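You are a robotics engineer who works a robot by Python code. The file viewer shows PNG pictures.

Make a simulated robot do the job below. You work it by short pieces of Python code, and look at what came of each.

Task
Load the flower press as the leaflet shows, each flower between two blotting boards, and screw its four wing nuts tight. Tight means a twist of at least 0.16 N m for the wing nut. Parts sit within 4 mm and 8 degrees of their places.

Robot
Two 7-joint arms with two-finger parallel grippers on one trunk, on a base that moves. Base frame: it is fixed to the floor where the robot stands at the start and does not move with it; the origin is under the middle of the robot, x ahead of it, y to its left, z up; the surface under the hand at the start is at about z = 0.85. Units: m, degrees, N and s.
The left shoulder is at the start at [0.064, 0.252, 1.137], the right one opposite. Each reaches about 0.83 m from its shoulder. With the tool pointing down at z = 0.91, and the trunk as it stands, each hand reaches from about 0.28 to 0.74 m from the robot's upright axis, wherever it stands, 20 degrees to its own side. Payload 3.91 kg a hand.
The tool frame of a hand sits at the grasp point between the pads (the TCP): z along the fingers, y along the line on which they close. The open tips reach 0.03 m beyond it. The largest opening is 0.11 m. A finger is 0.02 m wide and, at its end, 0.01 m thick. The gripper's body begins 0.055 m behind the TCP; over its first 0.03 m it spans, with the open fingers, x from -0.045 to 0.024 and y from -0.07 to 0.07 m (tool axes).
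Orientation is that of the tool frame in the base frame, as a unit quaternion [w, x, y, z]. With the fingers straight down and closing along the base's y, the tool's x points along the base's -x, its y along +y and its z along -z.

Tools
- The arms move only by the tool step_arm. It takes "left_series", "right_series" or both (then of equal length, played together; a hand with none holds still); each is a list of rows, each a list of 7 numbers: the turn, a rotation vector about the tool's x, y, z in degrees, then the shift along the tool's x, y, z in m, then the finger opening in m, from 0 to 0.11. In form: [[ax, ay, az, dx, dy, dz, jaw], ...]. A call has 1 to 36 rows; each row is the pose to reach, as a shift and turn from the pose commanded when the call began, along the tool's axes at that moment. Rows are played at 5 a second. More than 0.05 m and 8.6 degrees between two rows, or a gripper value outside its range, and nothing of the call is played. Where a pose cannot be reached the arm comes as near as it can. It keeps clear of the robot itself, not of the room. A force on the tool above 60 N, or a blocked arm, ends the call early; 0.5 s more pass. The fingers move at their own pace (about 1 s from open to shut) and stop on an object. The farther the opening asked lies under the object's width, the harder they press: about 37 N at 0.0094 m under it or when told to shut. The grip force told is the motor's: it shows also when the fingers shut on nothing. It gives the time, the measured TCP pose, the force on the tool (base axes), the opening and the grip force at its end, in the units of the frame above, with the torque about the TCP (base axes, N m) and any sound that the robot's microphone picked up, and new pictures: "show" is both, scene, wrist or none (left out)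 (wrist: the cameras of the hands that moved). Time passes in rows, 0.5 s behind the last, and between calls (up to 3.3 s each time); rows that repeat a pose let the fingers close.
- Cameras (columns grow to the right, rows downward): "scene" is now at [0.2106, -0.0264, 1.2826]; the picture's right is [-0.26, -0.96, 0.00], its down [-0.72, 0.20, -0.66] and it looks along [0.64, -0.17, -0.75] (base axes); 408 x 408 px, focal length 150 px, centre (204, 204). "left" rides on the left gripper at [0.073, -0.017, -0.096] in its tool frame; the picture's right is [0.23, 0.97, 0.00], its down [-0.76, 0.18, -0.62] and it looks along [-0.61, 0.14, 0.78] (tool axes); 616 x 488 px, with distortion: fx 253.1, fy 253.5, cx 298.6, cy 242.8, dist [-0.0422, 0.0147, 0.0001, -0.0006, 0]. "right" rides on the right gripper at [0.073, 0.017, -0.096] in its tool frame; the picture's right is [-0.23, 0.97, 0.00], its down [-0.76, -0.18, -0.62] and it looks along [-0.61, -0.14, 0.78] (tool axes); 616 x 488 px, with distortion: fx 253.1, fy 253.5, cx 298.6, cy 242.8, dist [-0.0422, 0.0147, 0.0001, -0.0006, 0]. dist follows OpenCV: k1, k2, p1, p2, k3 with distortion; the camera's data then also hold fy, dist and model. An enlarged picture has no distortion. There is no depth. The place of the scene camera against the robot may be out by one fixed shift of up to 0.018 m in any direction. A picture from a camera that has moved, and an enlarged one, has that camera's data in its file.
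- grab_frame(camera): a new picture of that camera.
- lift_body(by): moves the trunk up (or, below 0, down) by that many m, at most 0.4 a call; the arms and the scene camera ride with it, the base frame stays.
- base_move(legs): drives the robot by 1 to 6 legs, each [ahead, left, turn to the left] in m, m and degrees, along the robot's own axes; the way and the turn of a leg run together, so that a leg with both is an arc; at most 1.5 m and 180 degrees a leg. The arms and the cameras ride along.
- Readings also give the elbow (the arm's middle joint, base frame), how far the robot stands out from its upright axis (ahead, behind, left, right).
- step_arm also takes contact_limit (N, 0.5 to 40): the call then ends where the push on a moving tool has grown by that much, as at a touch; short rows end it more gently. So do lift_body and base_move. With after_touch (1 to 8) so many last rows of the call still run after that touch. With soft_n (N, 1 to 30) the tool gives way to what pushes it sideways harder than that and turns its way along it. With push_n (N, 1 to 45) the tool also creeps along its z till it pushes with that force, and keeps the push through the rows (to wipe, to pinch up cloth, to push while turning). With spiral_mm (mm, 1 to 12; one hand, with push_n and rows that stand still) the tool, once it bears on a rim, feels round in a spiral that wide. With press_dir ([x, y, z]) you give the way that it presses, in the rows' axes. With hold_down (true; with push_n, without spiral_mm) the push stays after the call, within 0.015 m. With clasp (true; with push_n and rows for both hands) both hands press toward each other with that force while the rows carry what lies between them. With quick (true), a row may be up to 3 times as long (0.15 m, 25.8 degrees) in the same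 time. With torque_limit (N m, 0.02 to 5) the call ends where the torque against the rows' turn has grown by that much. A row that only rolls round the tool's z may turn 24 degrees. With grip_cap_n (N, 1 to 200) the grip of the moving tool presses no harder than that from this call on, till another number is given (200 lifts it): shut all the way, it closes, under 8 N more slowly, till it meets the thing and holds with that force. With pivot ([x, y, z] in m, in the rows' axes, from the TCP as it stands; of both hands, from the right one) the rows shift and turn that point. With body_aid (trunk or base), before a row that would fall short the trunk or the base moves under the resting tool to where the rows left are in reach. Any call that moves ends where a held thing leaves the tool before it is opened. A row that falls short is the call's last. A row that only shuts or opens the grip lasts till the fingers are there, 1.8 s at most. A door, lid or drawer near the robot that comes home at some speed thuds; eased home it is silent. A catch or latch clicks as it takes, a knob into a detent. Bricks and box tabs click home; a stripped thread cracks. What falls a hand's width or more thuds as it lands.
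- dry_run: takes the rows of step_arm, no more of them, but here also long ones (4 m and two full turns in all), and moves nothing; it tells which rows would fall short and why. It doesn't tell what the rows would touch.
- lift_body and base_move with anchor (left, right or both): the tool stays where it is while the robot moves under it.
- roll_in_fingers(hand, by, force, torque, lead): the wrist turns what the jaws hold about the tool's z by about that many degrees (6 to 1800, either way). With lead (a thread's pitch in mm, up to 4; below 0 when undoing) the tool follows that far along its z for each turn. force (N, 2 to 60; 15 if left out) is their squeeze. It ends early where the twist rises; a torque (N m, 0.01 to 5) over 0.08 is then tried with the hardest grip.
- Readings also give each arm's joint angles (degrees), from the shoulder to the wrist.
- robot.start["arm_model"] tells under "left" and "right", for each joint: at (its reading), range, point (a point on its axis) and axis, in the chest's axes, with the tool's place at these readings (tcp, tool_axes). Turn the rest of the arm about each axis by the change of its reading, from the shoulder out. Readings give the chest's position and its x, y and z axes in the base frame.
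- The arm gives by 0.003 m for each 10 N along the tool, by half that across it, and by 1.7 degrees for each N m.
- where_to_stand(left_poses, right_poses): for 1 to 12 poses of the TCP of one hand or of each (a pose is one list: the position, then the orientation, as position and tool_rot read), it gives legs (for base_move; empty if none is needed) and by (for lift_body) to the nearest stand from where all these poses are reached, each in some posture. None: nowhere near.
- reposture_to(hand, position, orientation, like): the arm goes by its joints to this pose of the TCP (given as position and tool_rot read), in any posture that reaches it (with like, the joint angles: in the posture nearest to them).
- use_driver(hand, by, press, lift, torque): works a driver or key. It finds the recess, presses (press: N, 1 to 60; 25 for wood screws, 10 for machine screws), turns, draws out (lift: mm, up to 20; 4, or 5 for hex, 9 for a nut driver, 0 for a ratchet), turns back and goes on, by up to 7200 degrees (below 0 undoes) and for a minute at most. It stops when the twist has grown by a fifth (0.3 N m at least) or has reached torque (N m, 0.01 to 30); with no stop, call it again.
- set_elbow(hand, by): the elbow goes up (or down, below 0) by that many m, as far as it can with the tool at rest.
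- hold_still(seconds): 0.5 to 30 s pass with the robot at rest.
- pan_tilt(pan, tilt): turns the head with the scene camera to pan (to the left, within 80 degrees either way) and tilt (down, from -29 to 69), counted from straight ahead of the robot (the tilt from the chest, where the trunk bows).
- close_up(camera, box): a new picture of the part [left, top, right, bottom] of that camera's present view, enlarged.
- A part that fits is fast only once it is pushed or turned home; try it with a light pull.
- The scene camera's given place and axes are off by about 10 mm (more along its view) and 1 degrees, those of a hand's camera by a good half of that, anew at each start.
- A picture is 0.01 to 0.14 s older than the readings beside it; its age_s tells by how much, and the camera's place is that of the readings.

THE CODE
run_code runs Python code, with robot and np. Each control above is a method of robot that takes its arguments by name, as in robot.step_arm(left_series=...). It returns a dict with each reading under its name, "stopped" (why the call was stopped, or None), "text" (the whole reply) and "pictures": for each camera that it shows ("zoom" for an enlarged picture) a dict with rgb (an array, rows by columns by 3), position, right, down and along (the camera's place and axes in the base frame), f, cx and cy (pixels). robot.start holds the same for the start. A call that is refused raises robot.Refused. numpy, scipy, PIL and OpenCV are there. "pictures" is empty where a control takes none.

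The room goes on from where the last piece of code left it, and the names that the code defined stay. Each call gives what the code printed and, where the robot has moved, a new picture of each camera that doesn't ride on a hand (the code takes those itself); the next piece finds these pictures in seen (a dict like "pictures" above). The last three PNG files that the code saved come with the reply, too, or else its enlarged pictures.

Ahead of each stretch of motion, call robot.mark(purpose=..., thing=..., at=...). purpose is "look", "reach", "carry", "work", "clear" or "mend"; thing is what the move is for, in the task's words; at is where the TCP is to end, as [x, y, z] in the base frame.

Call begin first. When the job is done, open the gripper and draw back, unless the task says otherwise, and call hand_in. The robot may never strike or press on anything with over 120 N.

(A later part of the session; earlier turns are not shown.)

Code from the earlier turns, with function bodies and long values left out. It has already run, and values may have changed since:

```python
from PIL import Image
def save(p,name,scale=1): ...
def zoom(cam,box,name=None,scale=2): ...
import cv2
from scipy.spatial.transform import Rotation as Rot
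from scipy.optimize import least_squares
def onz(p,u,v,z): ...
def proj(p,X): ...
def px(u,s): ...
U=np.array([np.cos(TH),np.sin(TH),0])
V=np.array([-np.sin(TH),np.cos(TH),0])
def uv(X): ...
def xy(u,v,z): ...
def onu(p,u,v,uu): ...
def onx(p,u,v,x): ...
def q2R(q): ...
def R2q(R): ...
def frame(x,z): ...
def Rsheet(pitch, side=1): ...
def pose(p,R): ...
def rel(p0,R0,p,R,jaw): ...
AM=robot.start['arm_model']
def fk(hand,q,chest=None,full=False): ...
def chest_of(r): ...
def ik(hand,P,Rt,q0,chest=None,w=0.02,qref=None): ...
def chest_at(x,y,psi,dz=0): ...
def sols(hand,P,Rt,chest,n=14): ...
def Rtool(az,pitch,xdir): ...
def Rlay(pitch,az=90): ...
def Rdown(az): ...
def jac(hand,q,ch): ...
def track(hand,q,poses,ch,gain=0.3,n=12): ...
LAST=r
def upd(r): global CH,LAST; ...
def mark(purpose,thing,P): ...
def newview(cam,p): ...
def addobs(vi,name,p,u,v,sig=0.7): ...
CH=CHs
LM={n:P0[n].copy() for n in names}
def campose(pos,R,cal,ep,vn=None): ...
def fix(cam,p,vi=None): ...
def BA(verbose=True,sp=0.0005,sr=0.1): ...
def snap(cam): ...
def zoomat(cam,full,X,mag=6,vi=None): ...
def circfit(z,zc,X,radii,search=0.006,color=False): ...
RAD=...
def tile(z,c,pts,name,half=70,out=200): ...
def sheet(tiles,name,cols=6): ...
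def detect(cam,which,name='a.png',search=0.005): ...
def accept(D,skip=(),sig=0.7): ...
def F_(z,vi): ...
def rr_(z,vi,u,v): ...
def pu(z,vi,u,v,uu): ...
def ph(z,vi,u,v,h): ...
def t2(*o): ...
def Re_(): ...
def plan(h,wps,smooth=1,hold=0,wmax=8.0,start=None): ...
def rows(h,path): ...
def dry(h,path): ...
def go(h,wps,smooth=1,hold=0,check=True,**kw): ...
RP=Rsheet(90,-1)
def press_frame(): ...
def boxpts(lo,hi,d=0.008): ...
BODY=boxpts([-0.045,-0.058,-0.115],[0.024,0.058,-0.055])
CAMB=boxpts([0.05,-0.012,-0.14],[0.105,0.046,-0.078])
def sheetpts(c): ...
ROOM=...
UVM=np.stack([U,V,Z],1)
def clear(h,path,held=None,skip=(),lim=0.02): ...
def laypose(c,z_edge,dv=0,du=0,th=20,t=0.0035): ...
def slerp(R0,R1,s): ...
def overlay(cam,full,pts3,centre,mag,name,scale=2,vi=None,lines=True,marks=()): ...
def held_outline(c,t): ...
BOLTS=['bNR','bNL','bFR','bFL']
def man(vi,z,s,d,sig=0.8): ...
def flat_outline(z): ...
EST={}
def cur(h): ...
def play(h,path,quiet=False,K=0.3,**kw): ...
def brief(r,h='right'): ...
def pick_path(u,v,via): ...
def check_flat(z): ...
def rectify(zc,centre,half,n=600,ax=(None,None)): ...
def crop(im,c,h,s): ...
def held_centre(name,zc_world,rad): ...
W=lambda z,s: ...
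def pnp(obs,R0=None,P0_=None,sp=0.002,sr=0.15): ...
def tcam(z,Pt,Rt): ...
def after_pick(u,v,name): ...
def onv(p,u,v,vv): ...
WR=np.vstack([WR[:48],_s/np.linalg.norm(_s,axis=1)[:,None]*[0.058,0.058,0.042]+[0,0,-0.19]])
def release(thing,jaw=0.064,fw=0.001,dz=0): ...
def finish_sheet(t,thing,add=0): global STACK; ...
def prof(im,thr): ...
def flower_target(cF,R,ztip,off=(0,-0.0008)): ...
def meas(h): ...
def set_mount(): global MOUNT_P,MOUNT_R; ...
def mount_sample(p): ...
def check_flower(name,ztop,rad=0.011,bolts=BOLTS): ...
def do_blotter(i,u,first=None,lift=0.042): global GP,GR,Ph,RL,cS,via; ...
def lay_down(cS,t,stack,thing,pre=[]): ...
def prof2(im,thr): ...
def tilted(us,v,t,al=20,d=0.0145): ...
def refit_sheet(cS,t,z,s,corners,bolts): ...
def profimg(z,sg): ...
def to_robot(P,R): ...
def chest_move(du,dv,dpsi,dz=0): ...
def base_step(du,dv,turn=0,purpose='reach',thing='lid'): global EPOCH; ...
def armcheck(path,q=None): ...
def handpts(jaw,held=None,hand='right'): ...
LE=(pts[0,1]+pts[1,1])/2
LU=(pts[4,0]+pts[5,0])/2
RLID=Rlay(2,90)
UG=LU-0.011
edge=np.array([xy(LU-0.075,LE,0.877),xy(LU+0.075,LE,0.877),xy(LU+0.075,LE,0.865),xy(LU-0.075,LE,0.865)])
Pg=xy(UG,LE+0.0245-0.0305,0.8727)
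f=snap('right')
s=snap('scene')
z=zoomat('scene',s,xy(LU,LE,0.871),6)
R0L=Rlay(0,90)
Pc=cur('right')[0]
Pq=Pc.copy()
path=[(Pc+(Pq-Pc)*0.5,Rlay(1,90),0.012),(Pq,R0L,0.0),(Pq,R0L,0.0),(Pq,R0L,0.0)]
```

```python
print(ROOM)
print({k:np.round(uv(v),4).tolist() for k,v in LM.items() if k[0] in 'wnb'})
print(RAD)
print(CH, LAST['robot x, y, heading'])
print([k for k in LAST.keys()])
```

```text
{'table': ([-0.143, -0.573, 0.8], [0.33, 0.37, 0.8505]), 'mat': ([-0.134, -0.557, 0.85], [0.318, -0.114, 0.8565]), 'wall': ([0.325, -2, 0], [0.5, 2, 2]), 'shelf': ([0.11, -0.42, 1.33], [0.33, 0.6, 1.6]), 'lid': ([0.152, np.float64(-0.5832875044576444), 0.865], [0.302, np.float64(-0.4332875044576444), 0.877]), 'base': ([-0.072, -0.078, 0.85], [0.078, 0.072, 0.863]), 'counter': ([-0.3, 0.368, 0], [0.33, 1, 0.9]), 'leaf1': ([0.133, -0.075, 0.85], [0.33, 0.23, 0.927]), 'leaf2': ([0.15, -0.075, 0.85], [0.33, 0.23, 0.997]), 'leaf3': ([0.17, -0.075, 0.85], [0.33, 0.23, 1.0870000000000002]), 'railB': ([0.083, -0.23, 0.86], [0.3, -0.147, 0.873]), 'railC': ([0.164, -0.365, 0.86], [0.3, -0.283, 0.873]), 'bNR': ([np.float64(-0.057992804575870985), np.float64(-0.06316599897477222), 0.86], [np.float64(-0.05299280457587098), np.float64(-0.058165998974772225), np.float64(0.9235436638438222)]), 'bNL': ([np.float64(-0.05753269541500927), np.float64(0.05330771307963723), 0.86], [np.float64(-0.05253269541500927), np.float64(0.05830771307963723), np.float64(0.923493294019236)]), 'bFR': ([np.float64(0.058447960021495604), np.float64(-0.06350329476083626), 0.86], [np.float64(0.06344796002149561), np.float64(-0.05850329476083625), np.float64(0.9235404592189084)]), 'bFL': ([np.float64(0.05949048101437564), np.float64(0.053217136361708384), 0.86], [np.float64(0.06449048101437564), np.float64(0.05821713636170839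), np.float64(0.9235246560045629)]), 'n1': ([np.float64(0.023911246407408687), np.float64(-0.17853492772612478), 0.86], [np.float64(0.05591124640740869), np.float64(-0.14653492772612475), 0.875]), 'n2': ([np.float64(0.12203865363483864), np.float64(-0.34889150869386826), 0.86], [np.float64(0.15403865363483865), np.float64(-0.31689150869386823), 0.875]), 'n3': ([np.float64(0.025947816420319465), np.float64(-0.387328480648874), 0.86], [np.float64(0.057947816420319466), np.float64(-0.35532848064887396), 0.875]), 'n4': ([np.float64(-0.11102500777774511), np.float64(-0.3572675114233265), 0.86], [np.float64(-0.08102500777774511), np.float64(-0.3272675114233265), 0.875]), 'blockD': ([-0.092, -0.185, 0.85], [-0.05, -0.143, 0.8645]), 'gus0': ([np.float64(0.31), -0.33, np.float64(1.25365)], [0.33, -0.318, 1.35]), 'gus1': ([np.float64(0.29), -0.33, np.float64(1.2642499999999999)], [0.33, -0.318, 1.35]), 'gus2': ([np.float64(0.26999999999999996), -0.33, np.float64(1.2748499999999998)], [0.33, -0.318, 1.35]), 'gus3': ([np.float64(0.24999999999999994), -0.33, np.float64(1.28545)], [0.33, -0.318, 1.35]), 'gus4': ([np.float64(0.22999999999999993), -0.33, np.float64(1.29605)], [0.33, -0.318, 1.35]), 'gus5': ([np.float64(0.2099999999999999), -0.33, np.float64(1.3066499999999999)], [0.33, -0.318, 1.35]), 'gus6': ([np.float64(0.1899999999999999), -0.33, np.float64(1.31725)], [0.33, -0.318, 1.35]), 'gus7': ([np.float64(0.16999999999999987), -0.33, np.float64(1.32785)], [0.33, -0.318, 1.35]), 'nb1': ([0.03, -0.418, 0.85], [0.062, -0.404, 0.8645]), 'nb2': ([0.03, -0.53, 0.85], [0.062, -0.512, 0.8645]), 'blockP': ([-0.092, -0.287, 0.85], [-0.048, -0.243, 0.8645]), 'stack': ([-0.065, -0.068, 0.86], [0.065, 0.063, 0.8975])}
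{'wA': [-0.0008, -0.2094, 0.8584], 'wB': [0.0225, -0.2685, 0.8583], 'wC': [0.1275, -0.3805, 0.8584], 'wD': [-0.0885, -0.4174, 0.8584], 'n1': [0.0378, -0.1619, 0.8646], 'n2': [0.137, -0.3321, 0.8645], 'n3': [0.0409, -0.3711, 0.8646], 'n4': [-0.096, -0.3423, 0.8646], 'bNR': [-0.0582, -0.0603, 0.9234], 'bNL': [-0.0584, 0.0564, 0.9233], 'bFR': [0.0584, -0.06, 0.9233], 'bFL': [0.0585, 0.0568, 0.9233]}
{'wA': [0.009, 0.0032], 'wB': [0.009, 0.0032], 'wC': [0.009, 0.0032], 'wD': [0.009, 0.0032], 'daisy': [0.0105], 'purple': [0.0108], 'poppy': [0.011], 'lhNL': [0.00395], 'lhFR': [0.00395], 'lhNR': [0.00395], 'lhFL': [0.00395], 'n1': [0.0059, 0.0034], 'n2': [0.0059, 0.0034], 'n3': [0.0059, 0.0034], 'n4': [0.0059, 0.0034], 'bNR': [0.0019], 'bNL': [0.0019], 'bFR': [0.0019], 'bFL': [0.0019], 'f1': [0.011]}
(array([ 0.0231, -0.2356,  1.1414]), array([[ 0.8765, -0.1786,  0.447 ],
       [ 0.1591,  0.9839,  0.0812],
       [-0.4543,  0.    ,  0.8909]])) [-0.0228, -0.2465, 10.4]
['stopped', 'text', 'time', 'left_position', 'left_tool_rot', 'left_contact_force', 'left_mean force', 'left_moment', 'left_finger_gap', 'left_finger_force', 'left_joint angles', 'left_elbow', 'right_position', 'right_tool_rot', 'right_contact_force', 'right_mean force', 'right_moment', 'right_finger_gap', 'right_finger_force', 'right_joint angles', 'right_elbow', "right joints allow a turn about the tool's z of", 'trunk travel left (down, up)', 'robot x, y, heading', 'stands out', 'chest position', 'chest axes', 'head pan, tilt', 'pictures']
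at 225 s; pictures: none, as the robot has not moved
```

```python
print(WR.min(0),WR.max(0),BODY.min(0),BODY.max(0),CAMB.min(0),CAMB.max(0))
def chest_at(du,dv,turn=0,ch=None):
    cp,cR=CH if ch is None else ch; b=np.r_[LAST['robot x, y, heading'][:2],0]
    Rz=Rot.from_rotvec([0,0,np.radians(turn)]).as_matrix()
    return Rz@(cp-b)+b+du*U+dv*V,Rz@cR
q0=np.array(LAST['right_joint angles'])
print('shoulder',uv(fk('right',q0,CH,True)[2][1]))
def fa_clear(q,ch):
    pts=fk('right',q,ch,True)[2]; best=(1,)
    for s,rad in ((0.25,0.07),(0.5,0.07),(0.75,0.06),(1,0.065)):
        Q=uv(pts[5]+(pts[3]-pts[5])*s)
        for n,(lo,hi) in ROOM.items():
            if n=='lid': continue
            d=np.linalg.norm(np.maximum(np.maximum(np.array(lo)-Q,Q-np.array(hi)),0))-rad
            if d<best[0]: best=(round(float(d),3),n,s)
    return best,np.round(uv(pts[3]),3)
PL=xy(-0.011,-0.0018-0.075+0.026-0.0305,0.917)
for du,dv in [(-0.03,0.27),(-0.05,0.32),(-0.05,0.27),(-0.07,0.30),(-0.1,0.27),(-0.1,0.2),(-0.15,0.27),(-0.03,0.2),(0,0.1)]:
    ch=chest_at(du,dv); q,e=ik('right',*to_robot(PL,Rlay(0,90)),q0,ch,w=0.03)
    print(du,dv,np.round(q),round(e,1),fa_clear(q,ch))
```

```text
[-0.0556 -0.0571 -0.2319] [ 0.0577  0.0551 -0.115 ] [-0.045 -0.058 -0.115] [ 0.024  0.058 -0.055] [ 0.05  -0.012 -0.14 ] [ 0.105  0.046 -0.078]
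shoulder [-0.3178 -0.6204  1.1323]
-0.03 0.27 [ 42.  45. -33. 112. 125. -31.  13.] 0.1 ((-0.023, 'n4', 0.25), array([-0.183, -0.529,  0.903]))
-0.05 0.32 [ 37.  49. -24. 110. 132. -38.   8.] 0.1 ((-0.025, 'n4', 0.25), array([-0.218, -0.502,  0.911]))
-0.05 0.27 [ 44.  44. -32. 108. 126. -34.  13.] 0.1 ((-0.025, 'n4', 0.25), array([-0.197, -0.519,  0.9  ]))
-0.07 0.3 [ 43.  45. -27. 105. 130. -39.  10.] 0.1 ((-0.027, 'n4', 0.25), array([-0.221, -0.499,  0.905]))
-0.1 0.27 [ 50.  40. -30.  98. 127. -41.  11.] 0.0 ((-0.029, 'n4', 0.25), array([-0.227, -0.493,  0.898]))
-0.1 0.2 [ 56.  32. -37.  93. 119. -37.  16.] 0.1 ((-0.029, 'n4', 0.25), array([-0.207, -0.51 ,  0.889]))
-0.15 0.27 [ 56.  36. -30.  85. 128. -48.   9.] 0.0 ((-0.03, 'n4', 0.25), array([-0.253, -0.464,  0.903]))
-0.03 0.2 [ 50.  36. -41. 108. 113. -27.  23.] 0.1 ((-0.027, 'mat', 1), array([-0.159, -0.542,  0.885]))
0 0.1 [ 45.   9. -30. 102.  79. -41.  36.] 0.1 ((-0.06, 'table', 0.75), array([-0.187, -0.509,  0.825]))
at 225 s; pictures: none, as the robot has not moved
```

```python
def ik_elb(P,Rt,q0,ch,ez):
    lo,hi=np.array(AM['right']['range']).T; P,Rt=to_robot(P,Rt)
    def f(q):
        p,R,pts,_=fk('right',q,ch,True)
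        return np.r_[(p-P)*1000,np.degrees(Rot.from_matrix(R@Rt.T).as_rotvec())*3,(pts[3][2]-ez)*100]
    s=least_squares(f,np.clip(q0,lo+1.01,hi-1.01),bounds=(lo+1,hi-1),max_nfev=100); return s.x,float(np.linalg.norm(s.fun[:6]))
PL=xy(-0.011,-0.0018-0.075+0.026-0.0305,0.921)
for du,dv in [(-0.03,0.27),(-0.05,0.32),(-0.05,0.27)]:
    ch=chest_at(du,dv)
    for ez in (0.92,0.96,1.0,1.05,1.1):
        q,e=ik_elb(PL,Rlay(3,90),np.array([42,45,-33,112,125,-31,13.]),ch,ez)
        print(du,dv,ez,np.round(q),round(e,1),fa_clear(q,ch))
s=snap('scene'); z=zoom('scene',[260,170,408,318],'a.png',2)
```

```text
-0.03 0.27 0.92 [ 46.  49. -37. 114. 123. -28.  18.] 0.0 ((-0.009, 'n4', 0.25), array([-0.17 , -0.537,  0.92 ]))
-0.03 0.27 0.96 [ 57.  55. -52. 114. 144. -21.   1.] 0.0 ((0.003, 'n4', 0.25), array([-0.143, -0.55 ,  0.96 ]))
-0.03 0.27 1.0 [ 66.  59. -64. 114. 163. -18. -15.] 0.3 ((0.012, 'n4', 0.25), array([-0.126, -0.554,  0.987]))
-0.03 0.27 1.05 [ 66.  59. -65. 114. 163. -18. -15.] 1.3 ((0.013, 'n4', 0.25), array([-0.125, -0.554,  0.989]))
-0.03 0.27 1.1 [ 67.  59. -65. 114. 163. -18. -15.] 2.3 ((0.015, 'n4', 0.25), array([-0.124, -0.554,  0.991]))
-0.05 0.32 0.92 [ 38.  50. -25. 111. 128. -37.  13.] 0.0 ((-0.013, 'n4', 0.25), array([-0.212, -0.506,  0.92 ]))
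-0.05 0.32 0.96 [ 47.  58. -39. 111. 145. -31.   0.] 0.0 ((-0.002, 'n4', 0.25), array([-0.188, -0.524,  0.96 ]))
-0.05 0.32 1.0 [ 58.  63. -55. 111. 163. -27. -15.] 0.1 ((0.008, 'n4', 0.25), array([-0.168, -0.531,  0.995]))
-0.05 0.32 1.05 [ 59.  64. -55. 112. 163. -27. -14.] 1.1 ((0.01, 'n4', 0.25), array([-0.167, -0.531,  0.997]))
-0.05 0.32 1.1 [ 59.  64. -56. 112. 163. -27. -14.] 2.0 ((0.011, 'n4', 0.25), array([-0.166, -0.531,  0.999]))
-0.05 0.27 0.92 [ 48.  48. -37. 110. 125. -31.  16.] 0.0 ((-0.01, 'n4', 0.25), array([-0.182, -0.529,  0.92 ]))
-0.05 0.27 0.96 [ 59.  54. -52. 110. 145. -24.   1.] 0.0 ((0.002, 'n4', 0.25), array([-0.156, -0.543,  0.96 ]))
-0.05 0.27 1.0 [ 68.  57. -64. 110. 163. -21. -14.] 0.3 ((0.01, 'n4', 0.25), array([-0.14 , -0.547,  0.988]))
-0.05 0.27 1.05 [ 68.  58. -65. 110. 163. -21. -14.] 1.3 ((0.012, 'n4', 0.25), array([-0.139, -0.548,  0.99 ]))
-0.05 0.27 1.1 [ 69.  58. -66. 110. 163. -20. -14.] 2.3 ((0.013, 'n4', 0.25), array([-0.138, -0.548,  0.992]))
at 225 s; pictures: a.png
```

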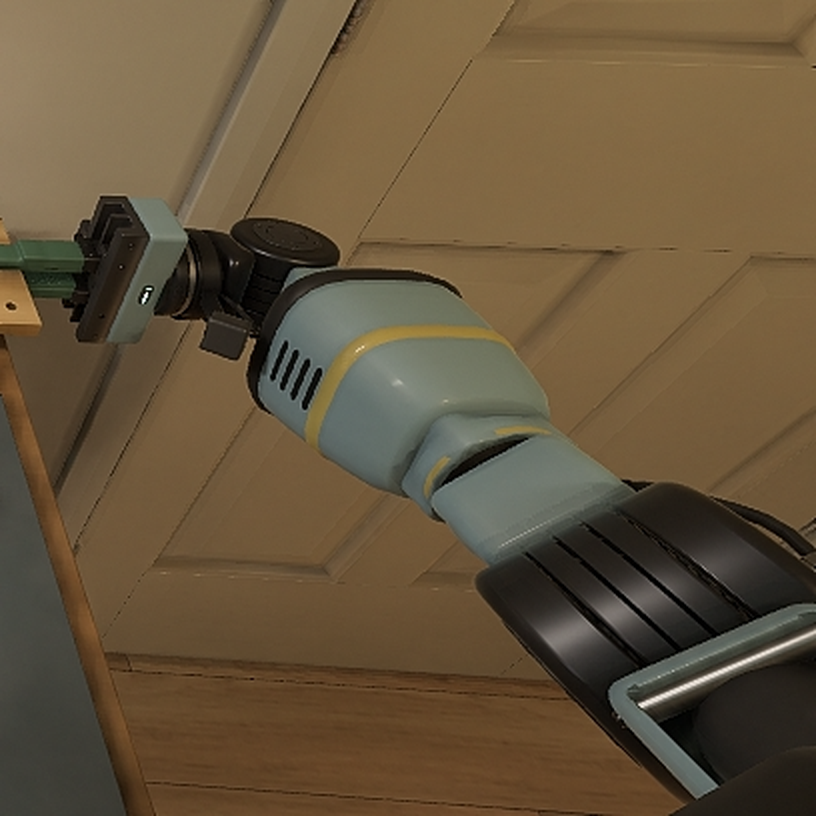

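```python
Pc,Rc=cur('right'); a=uv(Pc); print(a)
# lid in the tool frame
LIDC=Rc.T@(xy(LU,LE+0.075,0.871)-Pc); LIDC[1]=0; print(LIDC)
HELD=boxpts(LIDC-[0.075,0.006,0.075],LIDC+[0.075,0.006,0.075],0.006)
Pend=xy(0.03,-0.41,0.945)
path=plan('right',[(xy(a[0]-0.002,a[1],0.895),R0L,0,0.05),(xy(0.19,-0.57,0.935),R0L,0,0.12),(Pend,R0L,0,0.17)],smooth=2)
ROOM_lid=ROOM.pop('lid',None)
clear('right',path[2:],HELD); armcheck(path); print(dry('right',path))
```

```text
[ 0.2161 -0.588   0.8716]
[-0.0115  0.      0.0797]
clearance mm: {'fing-mat': (8.6, 0), 'held-mat': (14.1, 0), 'fing-table': (14.6, 0), 'body-nb2': (19.0, 9)} rows 14
forearm clearance (0.056, 'table', 15, 0.25) end q [ 36.  52. -22. 115. 133. -36.  11.] err 0.0 elbow [-0.1678 -0.8378  0.9277]
every row is in reach
at 225 s; pictures: scene
```

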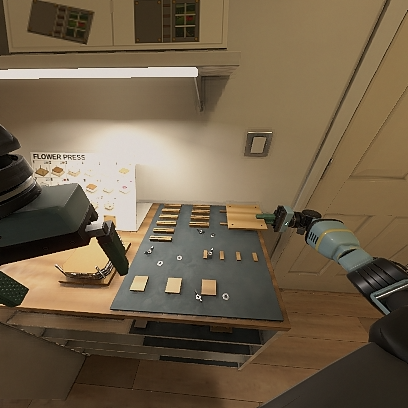

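```python
mark('carry','lid',Pend)
r=play('right',path)
f=snap('right'); save(f,'a.png',1.5)
s=snap('scene'); z=zoomat('scene',s,cur('right')[0]+0.05*V,3); save(z,'b.png',2)
print(r['right_mean force'],r['right_moment'])
```

```text
t 228.2 stop None right uvz [ 0.0307 -0.4108  0.9452] F [0.2, -0.8, -1.0] M [-0.08, 0.02, 0.0] gap 0.0118 37.0 q [35, 51, -21, 115, 131, -37, 13] elb [-0.17 -0.83  0.92]
   err mm [ 0.7 -0.8  0.2] deg [-0.18  0.23 -0.23]
Traceback (most recent call last):
  File "code110", line 5, in <module>
    print(r['right_mean force'],r['right_moment'])
          ~^^^^^^^^^^^^^^^^^^^^
KeyError: 'right_mean force'
at 228 s; pictures: scene, a.png, b.png
```

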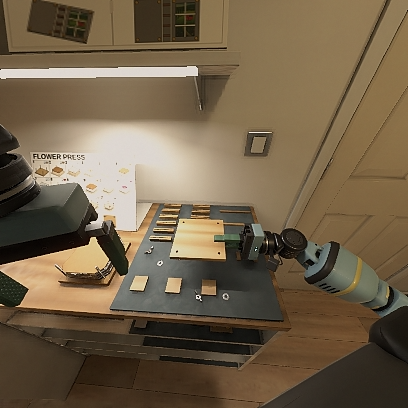

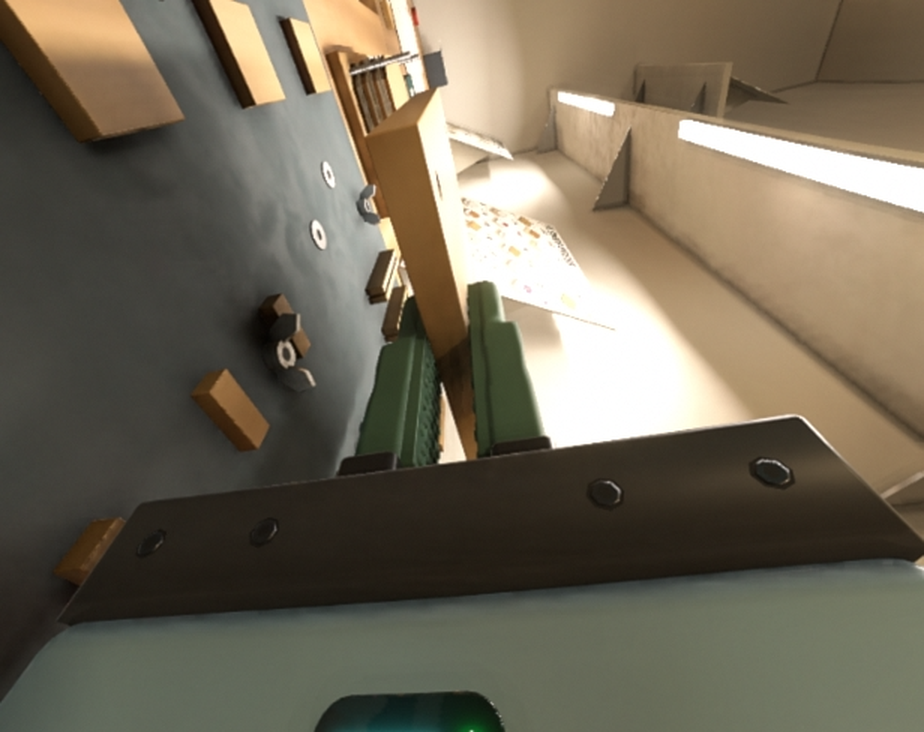

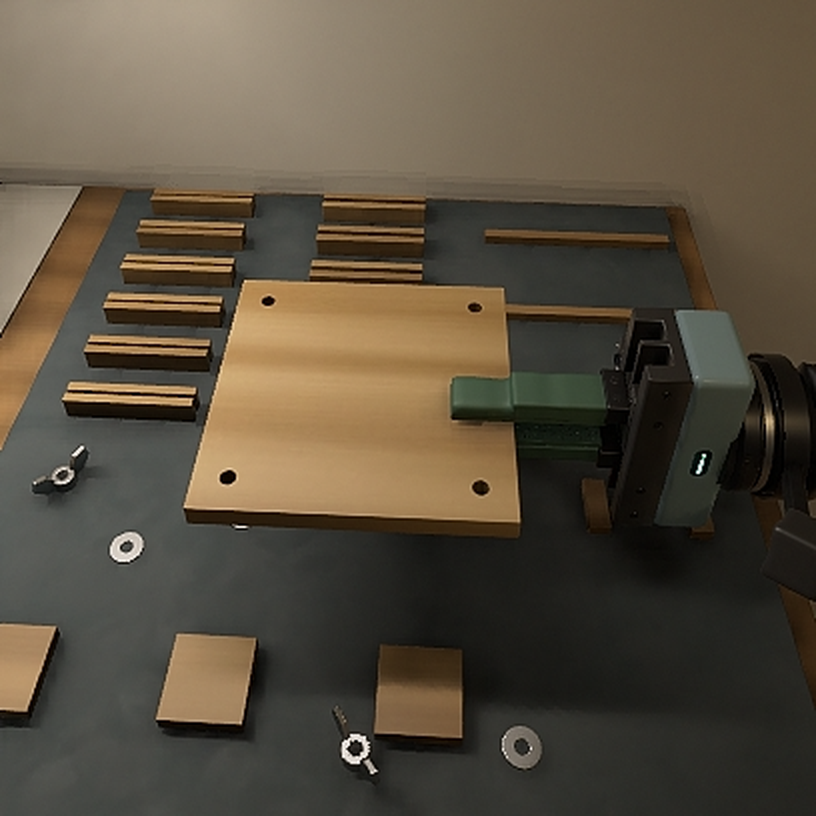

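```python
VS_lid0=dict(scene=s,right=f,pose=cur('right'))
mark('carry','lid',cur('right')[0]+[0,0,0.1])
r=upd(robot.lift_body(by=0.1)); EST.clear(); print(r['text']); brief(r); brief(r,'left')
q0=np.array(LAST['right_joint angles']); print('shoulder',uv(fk('right',q0,CH,True)[2][1]))
```

```text
time: 230.0
left_position: [0.3063, -0.0859, 1.2285]
left_tool_rot: [-0.002, -0.09, 0.996, 0.0]
left_contact_force: [-0.6, -0.4, 0.1]
left_moment: [0.01, 0.02, -0.01]
left_finger_gap: 0.1098
left_finger_force: 0.0
left_joint angles: [105.2, 25.4, -62.8, 111.7, -74.6, 115.1, -89.2]
left_elbow: [0.2314, 0.1787, 1.2792]
right_position: [0.4673, -0.3411, 1.043]
right_tool_rot: [0.065, 0.068, 0.705, 0.703]
right_contact_force: [0.2, -0.5, -1.9]
right_moment: [-0.14, 0.05, 0.03]
right_finger_gap: 0.0118
right_finger_force: 37.0
right_joint angles: [23.3, 34.6, -11.4, 103.7, 114.5, -53.2, 21.0]
right_elbow: [0.1583, -0.6543, 0.9798]
trunk travel left (down, up): [-0.498, 0.017]
robot x, y, heading: [-0.0228, -0.2465, 10.4]
stands out: [0.486, 0.28, 0.442, 0.511]
chest position: [-0.025, -0.2437, 1.2482]
chest axes: [[0.9651, 0.1752, -0.1948], [-0.1786, 0.9839, 0.0001], [0.1917, 0.0347, 0.9808]]
head pan, tilt: [-18.0, 38.1]
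t 230.0 stop None right uvz [ 0.0304 -0.4096  1.043 ] F [0.2, -0.5, -1.9] M [-0.14, 0.05, 0.03] gap 0.0118 37.0 q [23, 35, -11, 104, 114, -53, 21] elb [-0.21 -0.78  0.98]
t 230.0 stop None left uvz [-0.1762 -0.1909  1.2285] F [-0.6, -0.4, 0.1] M [0.01, 0.02, -0.01] gap 0.1098 0.0 q [105, 25, -63, 112, -75, 115, -89] elb [-0.3   0.05  1.28]
shoulder [-0.3618 -0.6368  1.2443]
at 230 s; pictures: scene
```

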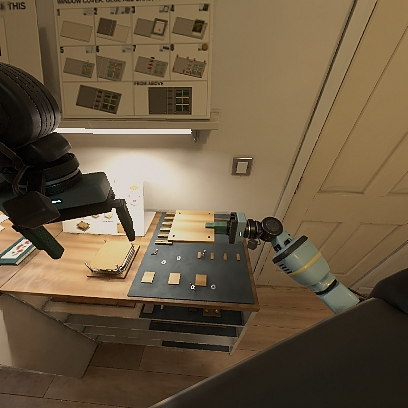

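```python
PL=xy(-0.011,-0.0018-0.0797,0.919)
qd=np.array([60,50,-40,110,100,-80,0.])
for du,dv in [(0,0.27),(0.02,0.27),(0.02,0.32),(0,0.34),(0.03,0.36),(-0.02,0.3)]:
    ch=chest_at(du,dv); q,e=ik('right',*to_robot(PL,Rlay(2,90)),q0,ch,w=0.03)
    print(du,dv,np.round(q),round(e,1),fa_clear(q,ch))
    for n,zz in [('wA',0.888),('wC',0.888),('wD',0.888),('n4',0.89),('bNR',0.95),('bFL',0.95)]:
        P=LM[n].copy(); P[2]=zz
        q2,e=ik('right',*to_robot(P,RP),qd,ch,w=0.03); print('    ',n,np.round(q2),round(e,1),np.round(uv(fk('right',q2,ch,True)[2][3]),2))
```

```text
0 0.27 [ 18.  23. -18.  93. 110. -51.   5.] 0.0 ((-0.014, 'n4', 0.25), array([-0.257, -0.459,  0.941]))
     wA [ 60.  46. -66. 108.  62. -91. -14.] 0.0 [-0.1  -0.5   1.09]
     wC [ 60.  59. -58.  84.  70. -83. -48.] 0.0 [-0.12 -0.56  1.13]
     wD [ 38.  88. -61. 130.  65. -66. -21.] 0.0 [-0.21 -0.67  1.22]
     n4 [ 40.  74. -59. 133.  60. -80. -12.] 0.0 [-0.18 -0.63  1.15]
     bNR [  72.   24.  -73.  104.   65. -100.    5.] 0.0 [-0.06 -0.37  1.1 ]
     bFL [ 84.  -0. -75.  51.  67. -90. -20.] 0.1 [-0.07 -0.22  1.15]
0.02 0.27 [ 15.  24. -19.  97. 109. -49.   5.] 0.0 ((-0.015, 'n4', 0.25), array([-0.251, -0.467,  0.939]))
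     wA [ 58.  47. -66. 112.  61. -91. -11.] 0.0 [-0.08 -0.51  1.09]
     wC [ 57.  61. -58.  89.  70. -82. -45.] 0.0 [-0.11 -0.58  1.13]
     wD [ 37.  90. -63. 134.  62. -64. -18.] 0.0 [-0.2  -0.67  1.22]
     n4 [ 39.  75. -60. 136.  58. -80.  -9.] 0.0 [-0.17 -0.64  1.15]
     bNR [  71.   24.  -73.  107.   65. -101.    8.] 0.0 [-0.04 -0.37  1.09]
     bFL [ 83.   2. -76.  57.  67. -91. -16.] 0.1 [-0.05 -0.23  1.15]
0.02 0.32 [ 10.  28. -13.  99. 113. -53.   3.] 0.0 ((-0.013, 'n4', 0.25), array([-0.265, -0.447,  0.946]))
     wA [ 54.  55. -63. 115.  62. -89. -15.] 0.0 [-0.1 -0.5  1.1]
     wC [ 54.  66. -55.  88.  73. -80. -51.] 0.0 [-0.12 -0.55  1.14]
     wD [ 38.  98. -68. 131.  65. -55. -26.] 0.0 [-0.22 -0.63  1.26]
     n4 [ 37.  85. -61. 136.  60. -69. -14.] 0.0 [-0.19 -0.61  1.2 ]
     bNR [  68.   32.  -70.  115.   65. -102.    7.] 0.0 [-0.05 -0.37  1.09]
     bFL [ 80.  11. -74.  71.  67. -93. -13.] 0.0 [-0.04 -0.24  1.13]
0 0.34 [ 12.  29. -11.  96. 116. -57.   2.] 0.0 ((-0.011, 'n4', 0.25), array([-0.275, -0.43 ,  0.95 ]))
     wA [ 54.  57. -61. 112.  63. -87. -19.] 0.0 [-0.13 -0.49  1.11]
     wC [ 56.  65. -55.  82.  74. -80. -57.] 0.0 [-0.14 -0.52  1.14]
     wD [ 39.  98. -68. 126.  70. -54. -32.] 0.0 [-0.24 -0.61  1.27]
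     n4 [ 38.  88. -61. 132.  64. -66. -20.] 0.0 [-0.21 -0.59  1.22]
     bNR [  68.   36.  -69.  114.   65. -101.    3.] 0.0 [-0.07 -0.37  1.09]
     bFL [ 80.  14. -73.  70.  67. -93. -16.] 0.0 [-0.05 -0.23  1.13]
0.03 0.36 [  5.  30.  -8. 101. 117. -56.   1.] 0.0 ((-0.01, 'n4', 0.25), array([-0.275, -0.431,  0.953]))
     wA [ 50.  62. -60. 119.  63. -86. -17.] 0.0 [-0.12 -0.5   1.11]
     wC [ 50.  71. -54.  89.  76. -77. -55.] 0.0 [-0.13 -0.53  1.16]
     wD [ 39. 104. -74. 130.  67. -48. -32.] 0.0 [-0.23 -0.59  1.29]
     n4 [ 37.  94. -66. 136.  60. -60. -18.] 0.0 [-0.2  -0.58  1.25]
     bNR [  65.   38.  -68.  122.   65. -102.    7.] 0.0 [-0.05 -0.37  1.09]
     bFL [ 78.  19. -73.  82.  67. -95. -10.] 0.0 [-0.02 -0.24  1.12]
-0.02 0.3 [ 18.  25. -15.  91. 113. -55.   3.] 0.0 ((-0.013, 'n4', 0.25), array([-0.27 , -0.439,  0.946]))
     wA [ 59.  50. -64. 106.  63. -89. -19.] 0.0 [-0.13 -0.49  1.1 ]
     wC [ 61.  59. -58.  77.  72. -82. -55.] 0.0 [-0.14 -0.53  1.13]
     wD [ 39.  91. -62. 125.  69. -62. -29.] 0.0 [-0.24 -0.64  1.23]
     n4 [ 40.  78. -58. 129.  63. -75. -18.] 0.0 [-0.21 -0.62  1.17]
     bNR [  71.   29.  -71.  105.   66. -100.    1.] 0.0 [-0.08 -0.37  1.1 ]
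     bFL [ 84.   5. -75.  54.  68. -90. -22.] 0.1 [-0.08 -0.22  1.15]
at 230 s; pictures: none, as the robot has not moved
```

```python
print(uv(cur('right')[0]+0.01*U+0.31*V))
r=base_step(0.01,0.31,0,'carry','lid')
q0=np.array(LAST['right_joint angles']); print('shoulder',uv(fk('right',q0,CH,True)[2][1]))
for ez in (0.96,1.0,1.04,1.08):
    q,e=ik_elb(PL,Rlay(2,90),q0,CH,ez); print(ez,np.round(q),round(e,1),fa_clear(q,CH))
s=snap('scene'); z=zoomat('scene',s,xy(0,-0.03,0.95),3); save(z,'b.png',2)
f=snap('right'); save(f,'a.png',1.5)
```

```text
[ 0.0404 -0.0996  1.043 ]
[0.12192479372247879, 0.28519176824679043, 0.0] [0.0413, 0.0666, 10.1]
t 233.2 stop None right uvz [ 0.0395 -0.1003  1.045 ] F [0.3, 0.2, -1.9] M [-0.12, 0.07, 0.01] gap 0.0118 37.0 q [23, 34, -11, 104, 115, -53, 21] elb [-0.21 -0.47  0.98]
t 233.2 stop None left uvz [-0.1666  0.1195  1.2302] F [0.2, 0.0, 0.3] M [0.0, -0.01, 0.02] gap 0.1098 0.2 q [105, 25, -63, 112, -75, 115, -89] elb [-0.29  0.37  1.28]
shoulder [-0.3539 -0.3272  1.2439]
0.96 [ 15.  32. -21.  97. 120. -48.  -0.] 0.0 ((-0.01, 'n4', 0.25), array([-0.248, -0.468,  0.96 ]))
1.0 [ 23.  43. -38.  97. 141. -37. -14.] 0.0 ((0.002, 'n4', 0.25), array([-0.205, -0.501,  1.   ]))
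1.04 [ 33.  50. -55.  97. 163. -33. -29.] 0.1 ((0.014, 'n4', 0.25), array([-0.171, -0.513,  1.035]))
1.08 [ 34.  50. -55.  97. 163. -32. -29.] 0.7 ((0.015, 'n4', 0.25), array([-0.17 , -0.514,  1.036]))
at 233 s; pictures: scene, b.png, a.png
```

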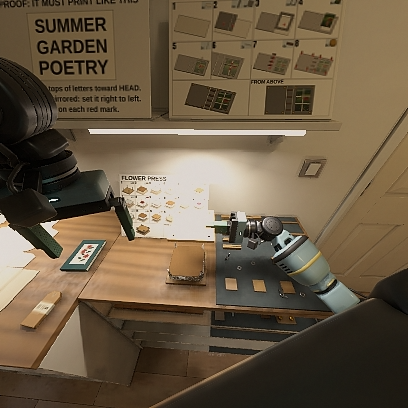

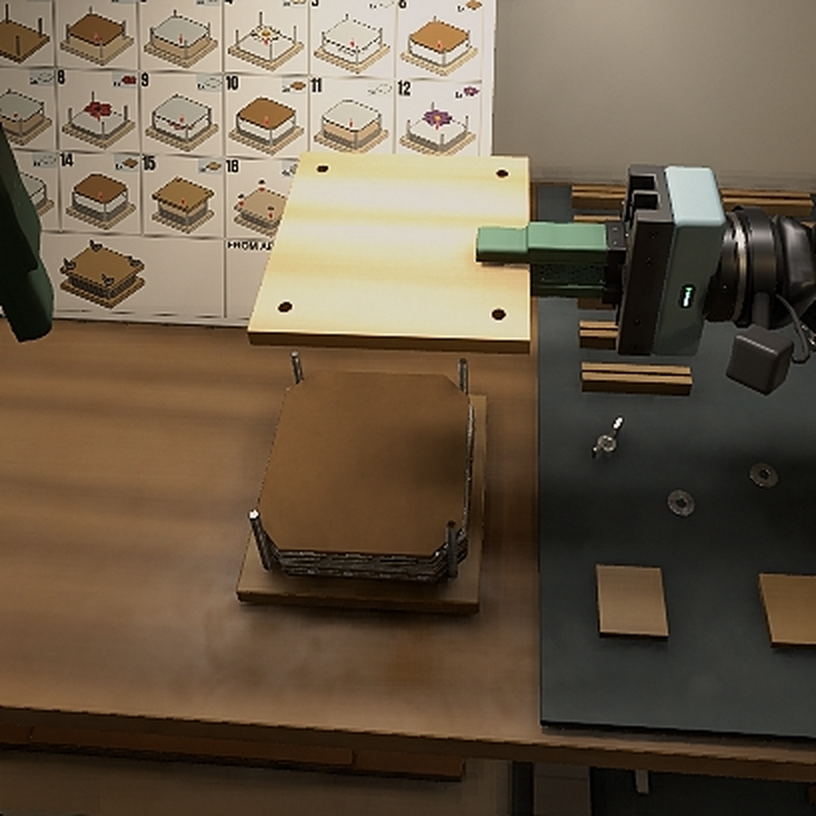

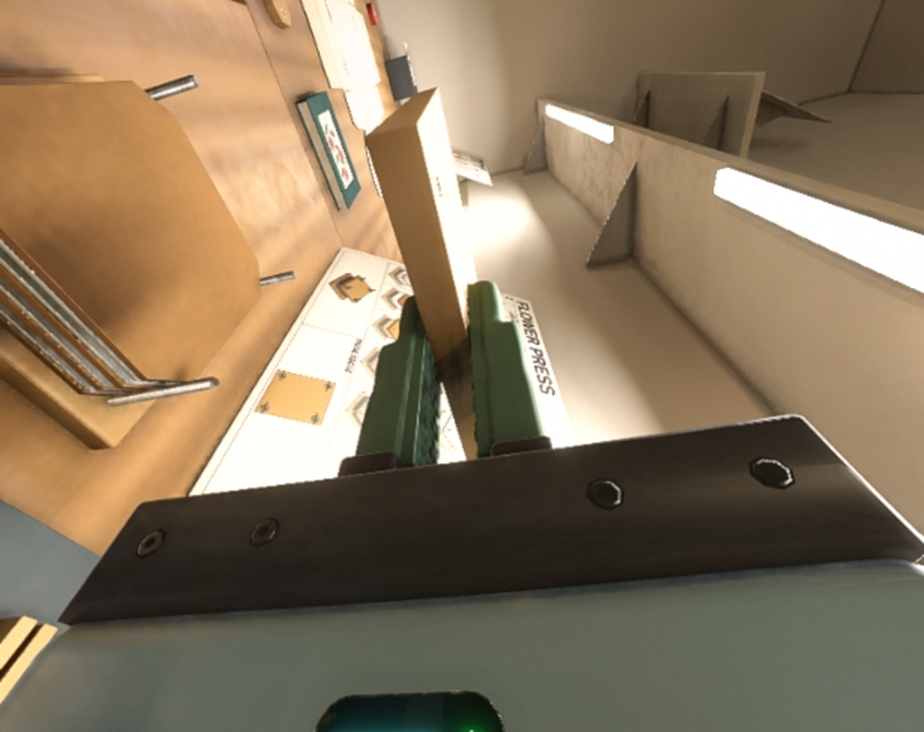

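```python
Pc,Rc=cur('right')
for dz in (0.06,0.08,0.1,0.12,0.14):
    q,e=ik_elb(Pc,Rc,q0,CH,0.98+dz); qq=q.copy()
    for s_ in np.linspace(0,1,8)[1:]:
        qq,e2=ik('right',*to_robot(Pc+(PL-Pc)*s_,Rlay(2*s_,90)),qq,CH,w=0.03)
    print(dz,np.round(q),round(e,1),'->',np.round(qq),fa_clear(qq,CH))
def lidpts(C,Rl,h=0.006):
    # C centre, Rl columns = lid u, v, up
    return {k:C+Rl@np.array(p) for k,p in dict(NRt=[-.075,-.075,h],NRb=[-.075,-.075,-h],NLt=[-.075,.075,h],NLb=[-.075,.075,-h],FRt=[.075,-.075,h],FRb=[.075,-.075,-h],FLt=[.075,.075,h],FLb=[.075,.075,-h],
        hNR=[-.0583,-.0583,h],hNL=[-.0583,.0583,h],hFR=[.0583,-.0583,h],hFL=[.0583,.0583,h]).items()}
LIDR=R0L.T@UVM
L=lidpts(Pc+Rc@LIDC,Rc@LIDR)
def draw(z,zc,segs,name,scale=2,marks=()):
    im=cv2.resize(np.asarray(z['rgb']).astype(np.uint8),None,fx=scale,fy=scale,interpolation=cv2.INTER_CUBIC)
    g=lambda p:tuple(np.round(((p+0.5)*scale-0.5)*16).astype(int).tolist())
    for a_,b_ in segs:
        for t in np.linspace(0,1,13):
            X=a_+(b_-a_)*t
            if (X-zc['position'])@zc['along']>0.01:
                p=proj(zc,X)[0]
                if abs(p).max()<3000: cv2.circle(im,g(p),20,(255,0,255),-1,cv2.LINE_AA,4)
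    for m in marks:
        p=proj(zc,m)[0]
        if abs(p).max()<3000: cv2.circle(im,g(p),24,(0,255,0),-1,cv2.LINE_AA,4)
    Image.fromarray(im).save(name)
def lidsegs(L): return [(L[a],L[b]) for a,b in [('NRt','FRt'),('NRb','FRb'),('NRt','NLt'),('NRb','NLb'),('NRt','NRb'),('NLt','NLb'),('NLt','FLt'),('FLt','FRt')]]
zr=zoom('right',[200,40,354,162]); draw(zr,tcam(zr,Pc,Rc),lidsegs(L),'a.png')
zs=zoomat('scene',s,Pc+Rc@LIDC,6); draw(zs,fix('scene',zs),lidsegs(L),'b.png',marks=[L[k] for k in L if k[0]=='h'])
zs2=zoomat('scene',s,xy(0,0,0.91),6); draw(zs2,fix('scene',zs2),[],'c.png',marks=[LM[k] for k in BOLTS])
```

```text
0.06 [ 31.  50. -31. 104. 137. -39.   7.] 0.0 -> [ 20.  40. -33.  97. 135. -40.  -9.] ((-0.001, 'n4', 0.25), array([-0.218, -0.493,  0.987]))
0.08 [ 36.  54. -38. 104. 146. -36.   1.] 0.0 -> [ 24.  44. -39.  97. 143. -37. -15.] ((0.003, 'n4', 0.25), array([-0.203, -0.502,  1.003]))
0.1 [ 41.  57. -46. 104. 155. -33.  -7.] 0.0 -> [ 28.  47. -47.  97. 153. -34. -22.] ((0.008, 'n4', 0.25), array([-0.187, -0.509,  1.019]))
0.12 [ 46.  59. -53. 104. 163. -32. -13.] 0.1 -> [ 32.  50. -53.  97. 161. -33. -28.] ((0.013, 'n4', 0.25), array([-0.174, -0.513,  1.032]))
0.14 [ 46.  59. -53. 104. 163. -32. -13.] 0.4 -> [ 32.  50. -53.  97. 161. -33. -28.] ((0.013, 'n4', 0.25), array([-0.174, -0.513,  1.032]))
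at 233 s; pictures: a.png, b.png, c.png
```

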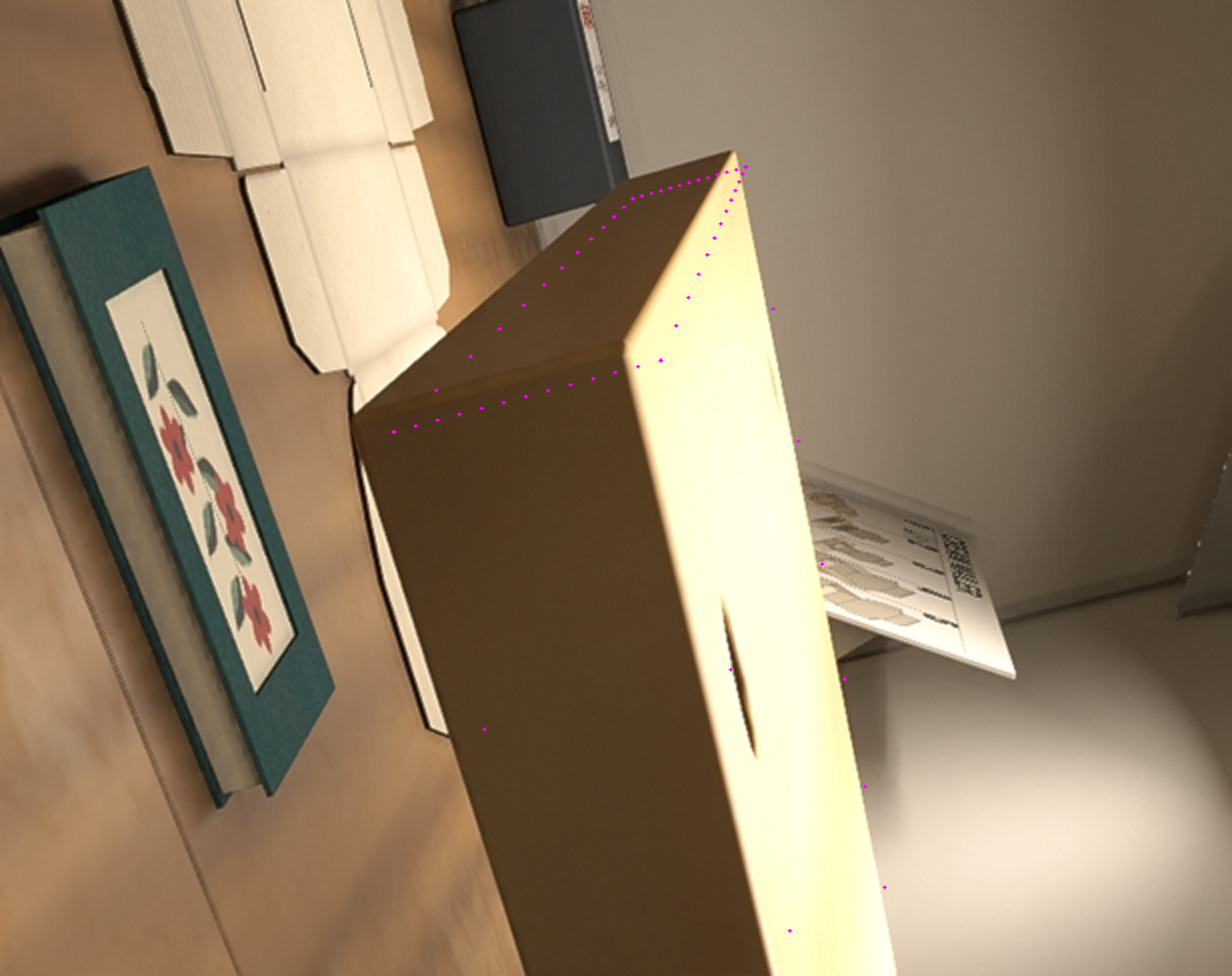

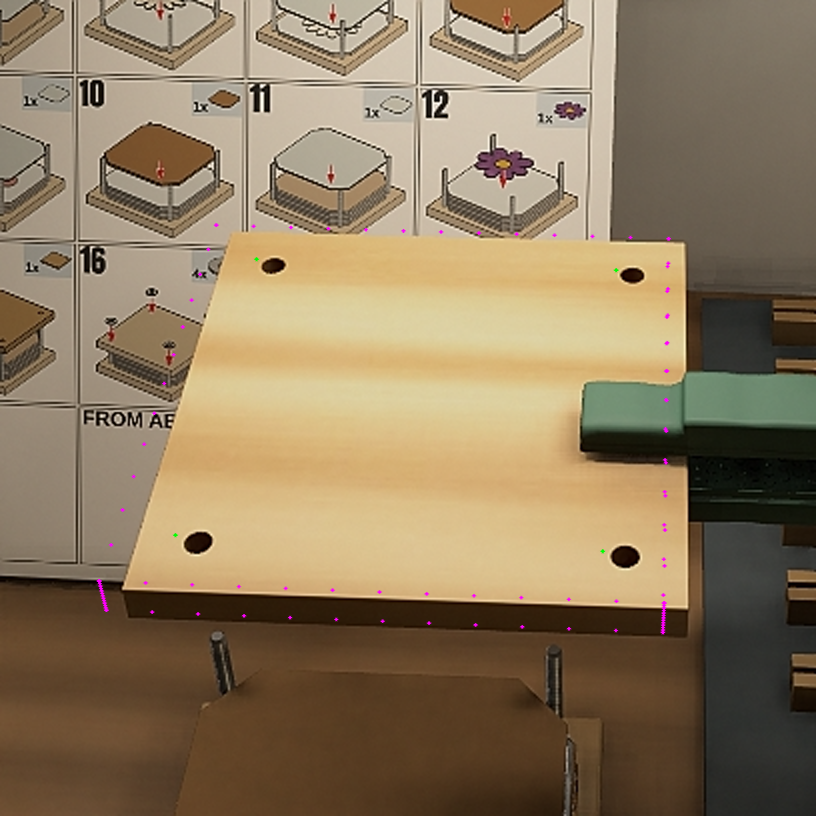

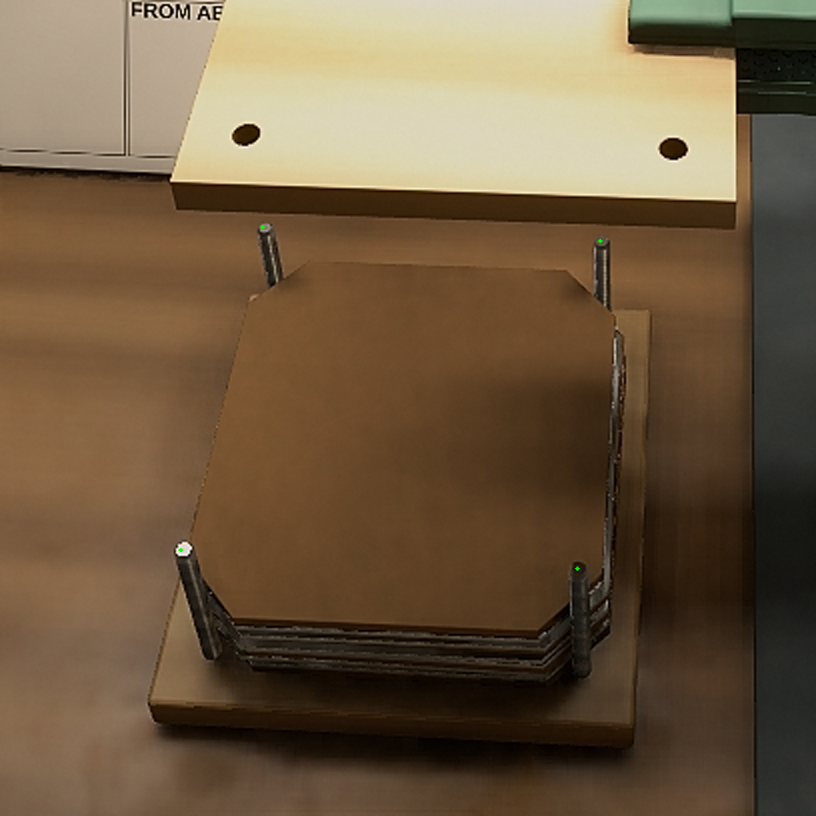

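```python
zsc=fix('scene',zs); L=lidpts(Pc+Rc@LIDC-0.006*V,Rc@LIDR)
obsS=[]
for k in ('hNR','hNL','hFR','hFL'):
    c,pts,q=circfit(zs,zsc,L[k],[0.00395],0.004); obsS.append((zsc,c,k)); print(k,c,round(q,1))
obsR=[(zr,np.array([px(u,2),px(v,2)]),k) for k,(u,v) in dict(NRt=(627,341),NRb=(352,414),NLt=(735,151),NLb=(622,183),hNR=(739,677),hNL=(773,380)).items()]
zr2=zoom('right',[230,150,384,272]); 
def lid_in_tool(x): return LIDC+x[:3],Rot.from_rotvec(x[3:6]).as_matrix()@LIDR
def resR(x):
    C,Rl=lid_in_tool(x); Lt=lidpts(C,Rl); out=[]
    for z,c,k in obsR:
        zc=tcam(z,np.zeros(3),np.eye(3)); d=(Lt[k]-zc['position'])@zc['along']
        out+=list((proj(zc,Lt[k])[0]-c)/z['f']*d/0.0003)
    return np.r_[out,x[:3]/0.005,x[3:]/0.03]
sR=least_squares(resR,np.zeros(6),x_scale=0.001); print(np.round(sR.x[:3]*1000,2),np.round(np.degrees(sR.x[3:]),2),np.round(sR.fun*0.3,2))
C,Rl=lid_in_tool(sR.x); Lt=lidpts(C,Rl)
draw(zr2,tcam(zr2,np.zeros(3),np.eye(3)),lidsegs(Lt),'a.png'); draw(zr,tcam(zr,np.zeros(3),np.eye(3)),lidsegs(Lt),'c.png',marks=[Lt['hNR'],Lt['hNL']])
Lw=lidpts(Pc+Rc@C,Rc@Rl)
for z,c,k in obsS: print(k,np.round((onz(z,c[0],c[1],Lw[k][2])-Lw[k])@UVM*1000,2),np.round(uv(Lw[k]),4))
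```

```text
hNR [312.1526 277.8888] 4.7
hNL [ 98.6584 270.8197] 4.6
hFR [315.7754 137.1788] 4.0
hFL [136.1144 132.5408] 3.8
[ 1.47 -1.48 -6.83] [ 0.   -0.06  0.92] [ 0.29  0.04 -0.26  0.    0.29  0.43 -0.09  0.28 -0.01  0.09 -0.22 -0.85  0.09 -0.09 -0.41  0.   -0.01  0.16]
hNR [0.3  0.64 0.  ] [-0.0088 -0.0856  1.0505]
hNL [-0.53  0.13  0.  ] [-0.0087  0.031   1.0505]
hFR [1.96 1.6  0.  ] [ 0.1078 -0.0857  1.0486]
hFL [0.98 1.64 0.  ] [0.1079 0.0309 1.0486]
at 233 s; pictures: a.png, c.png
```

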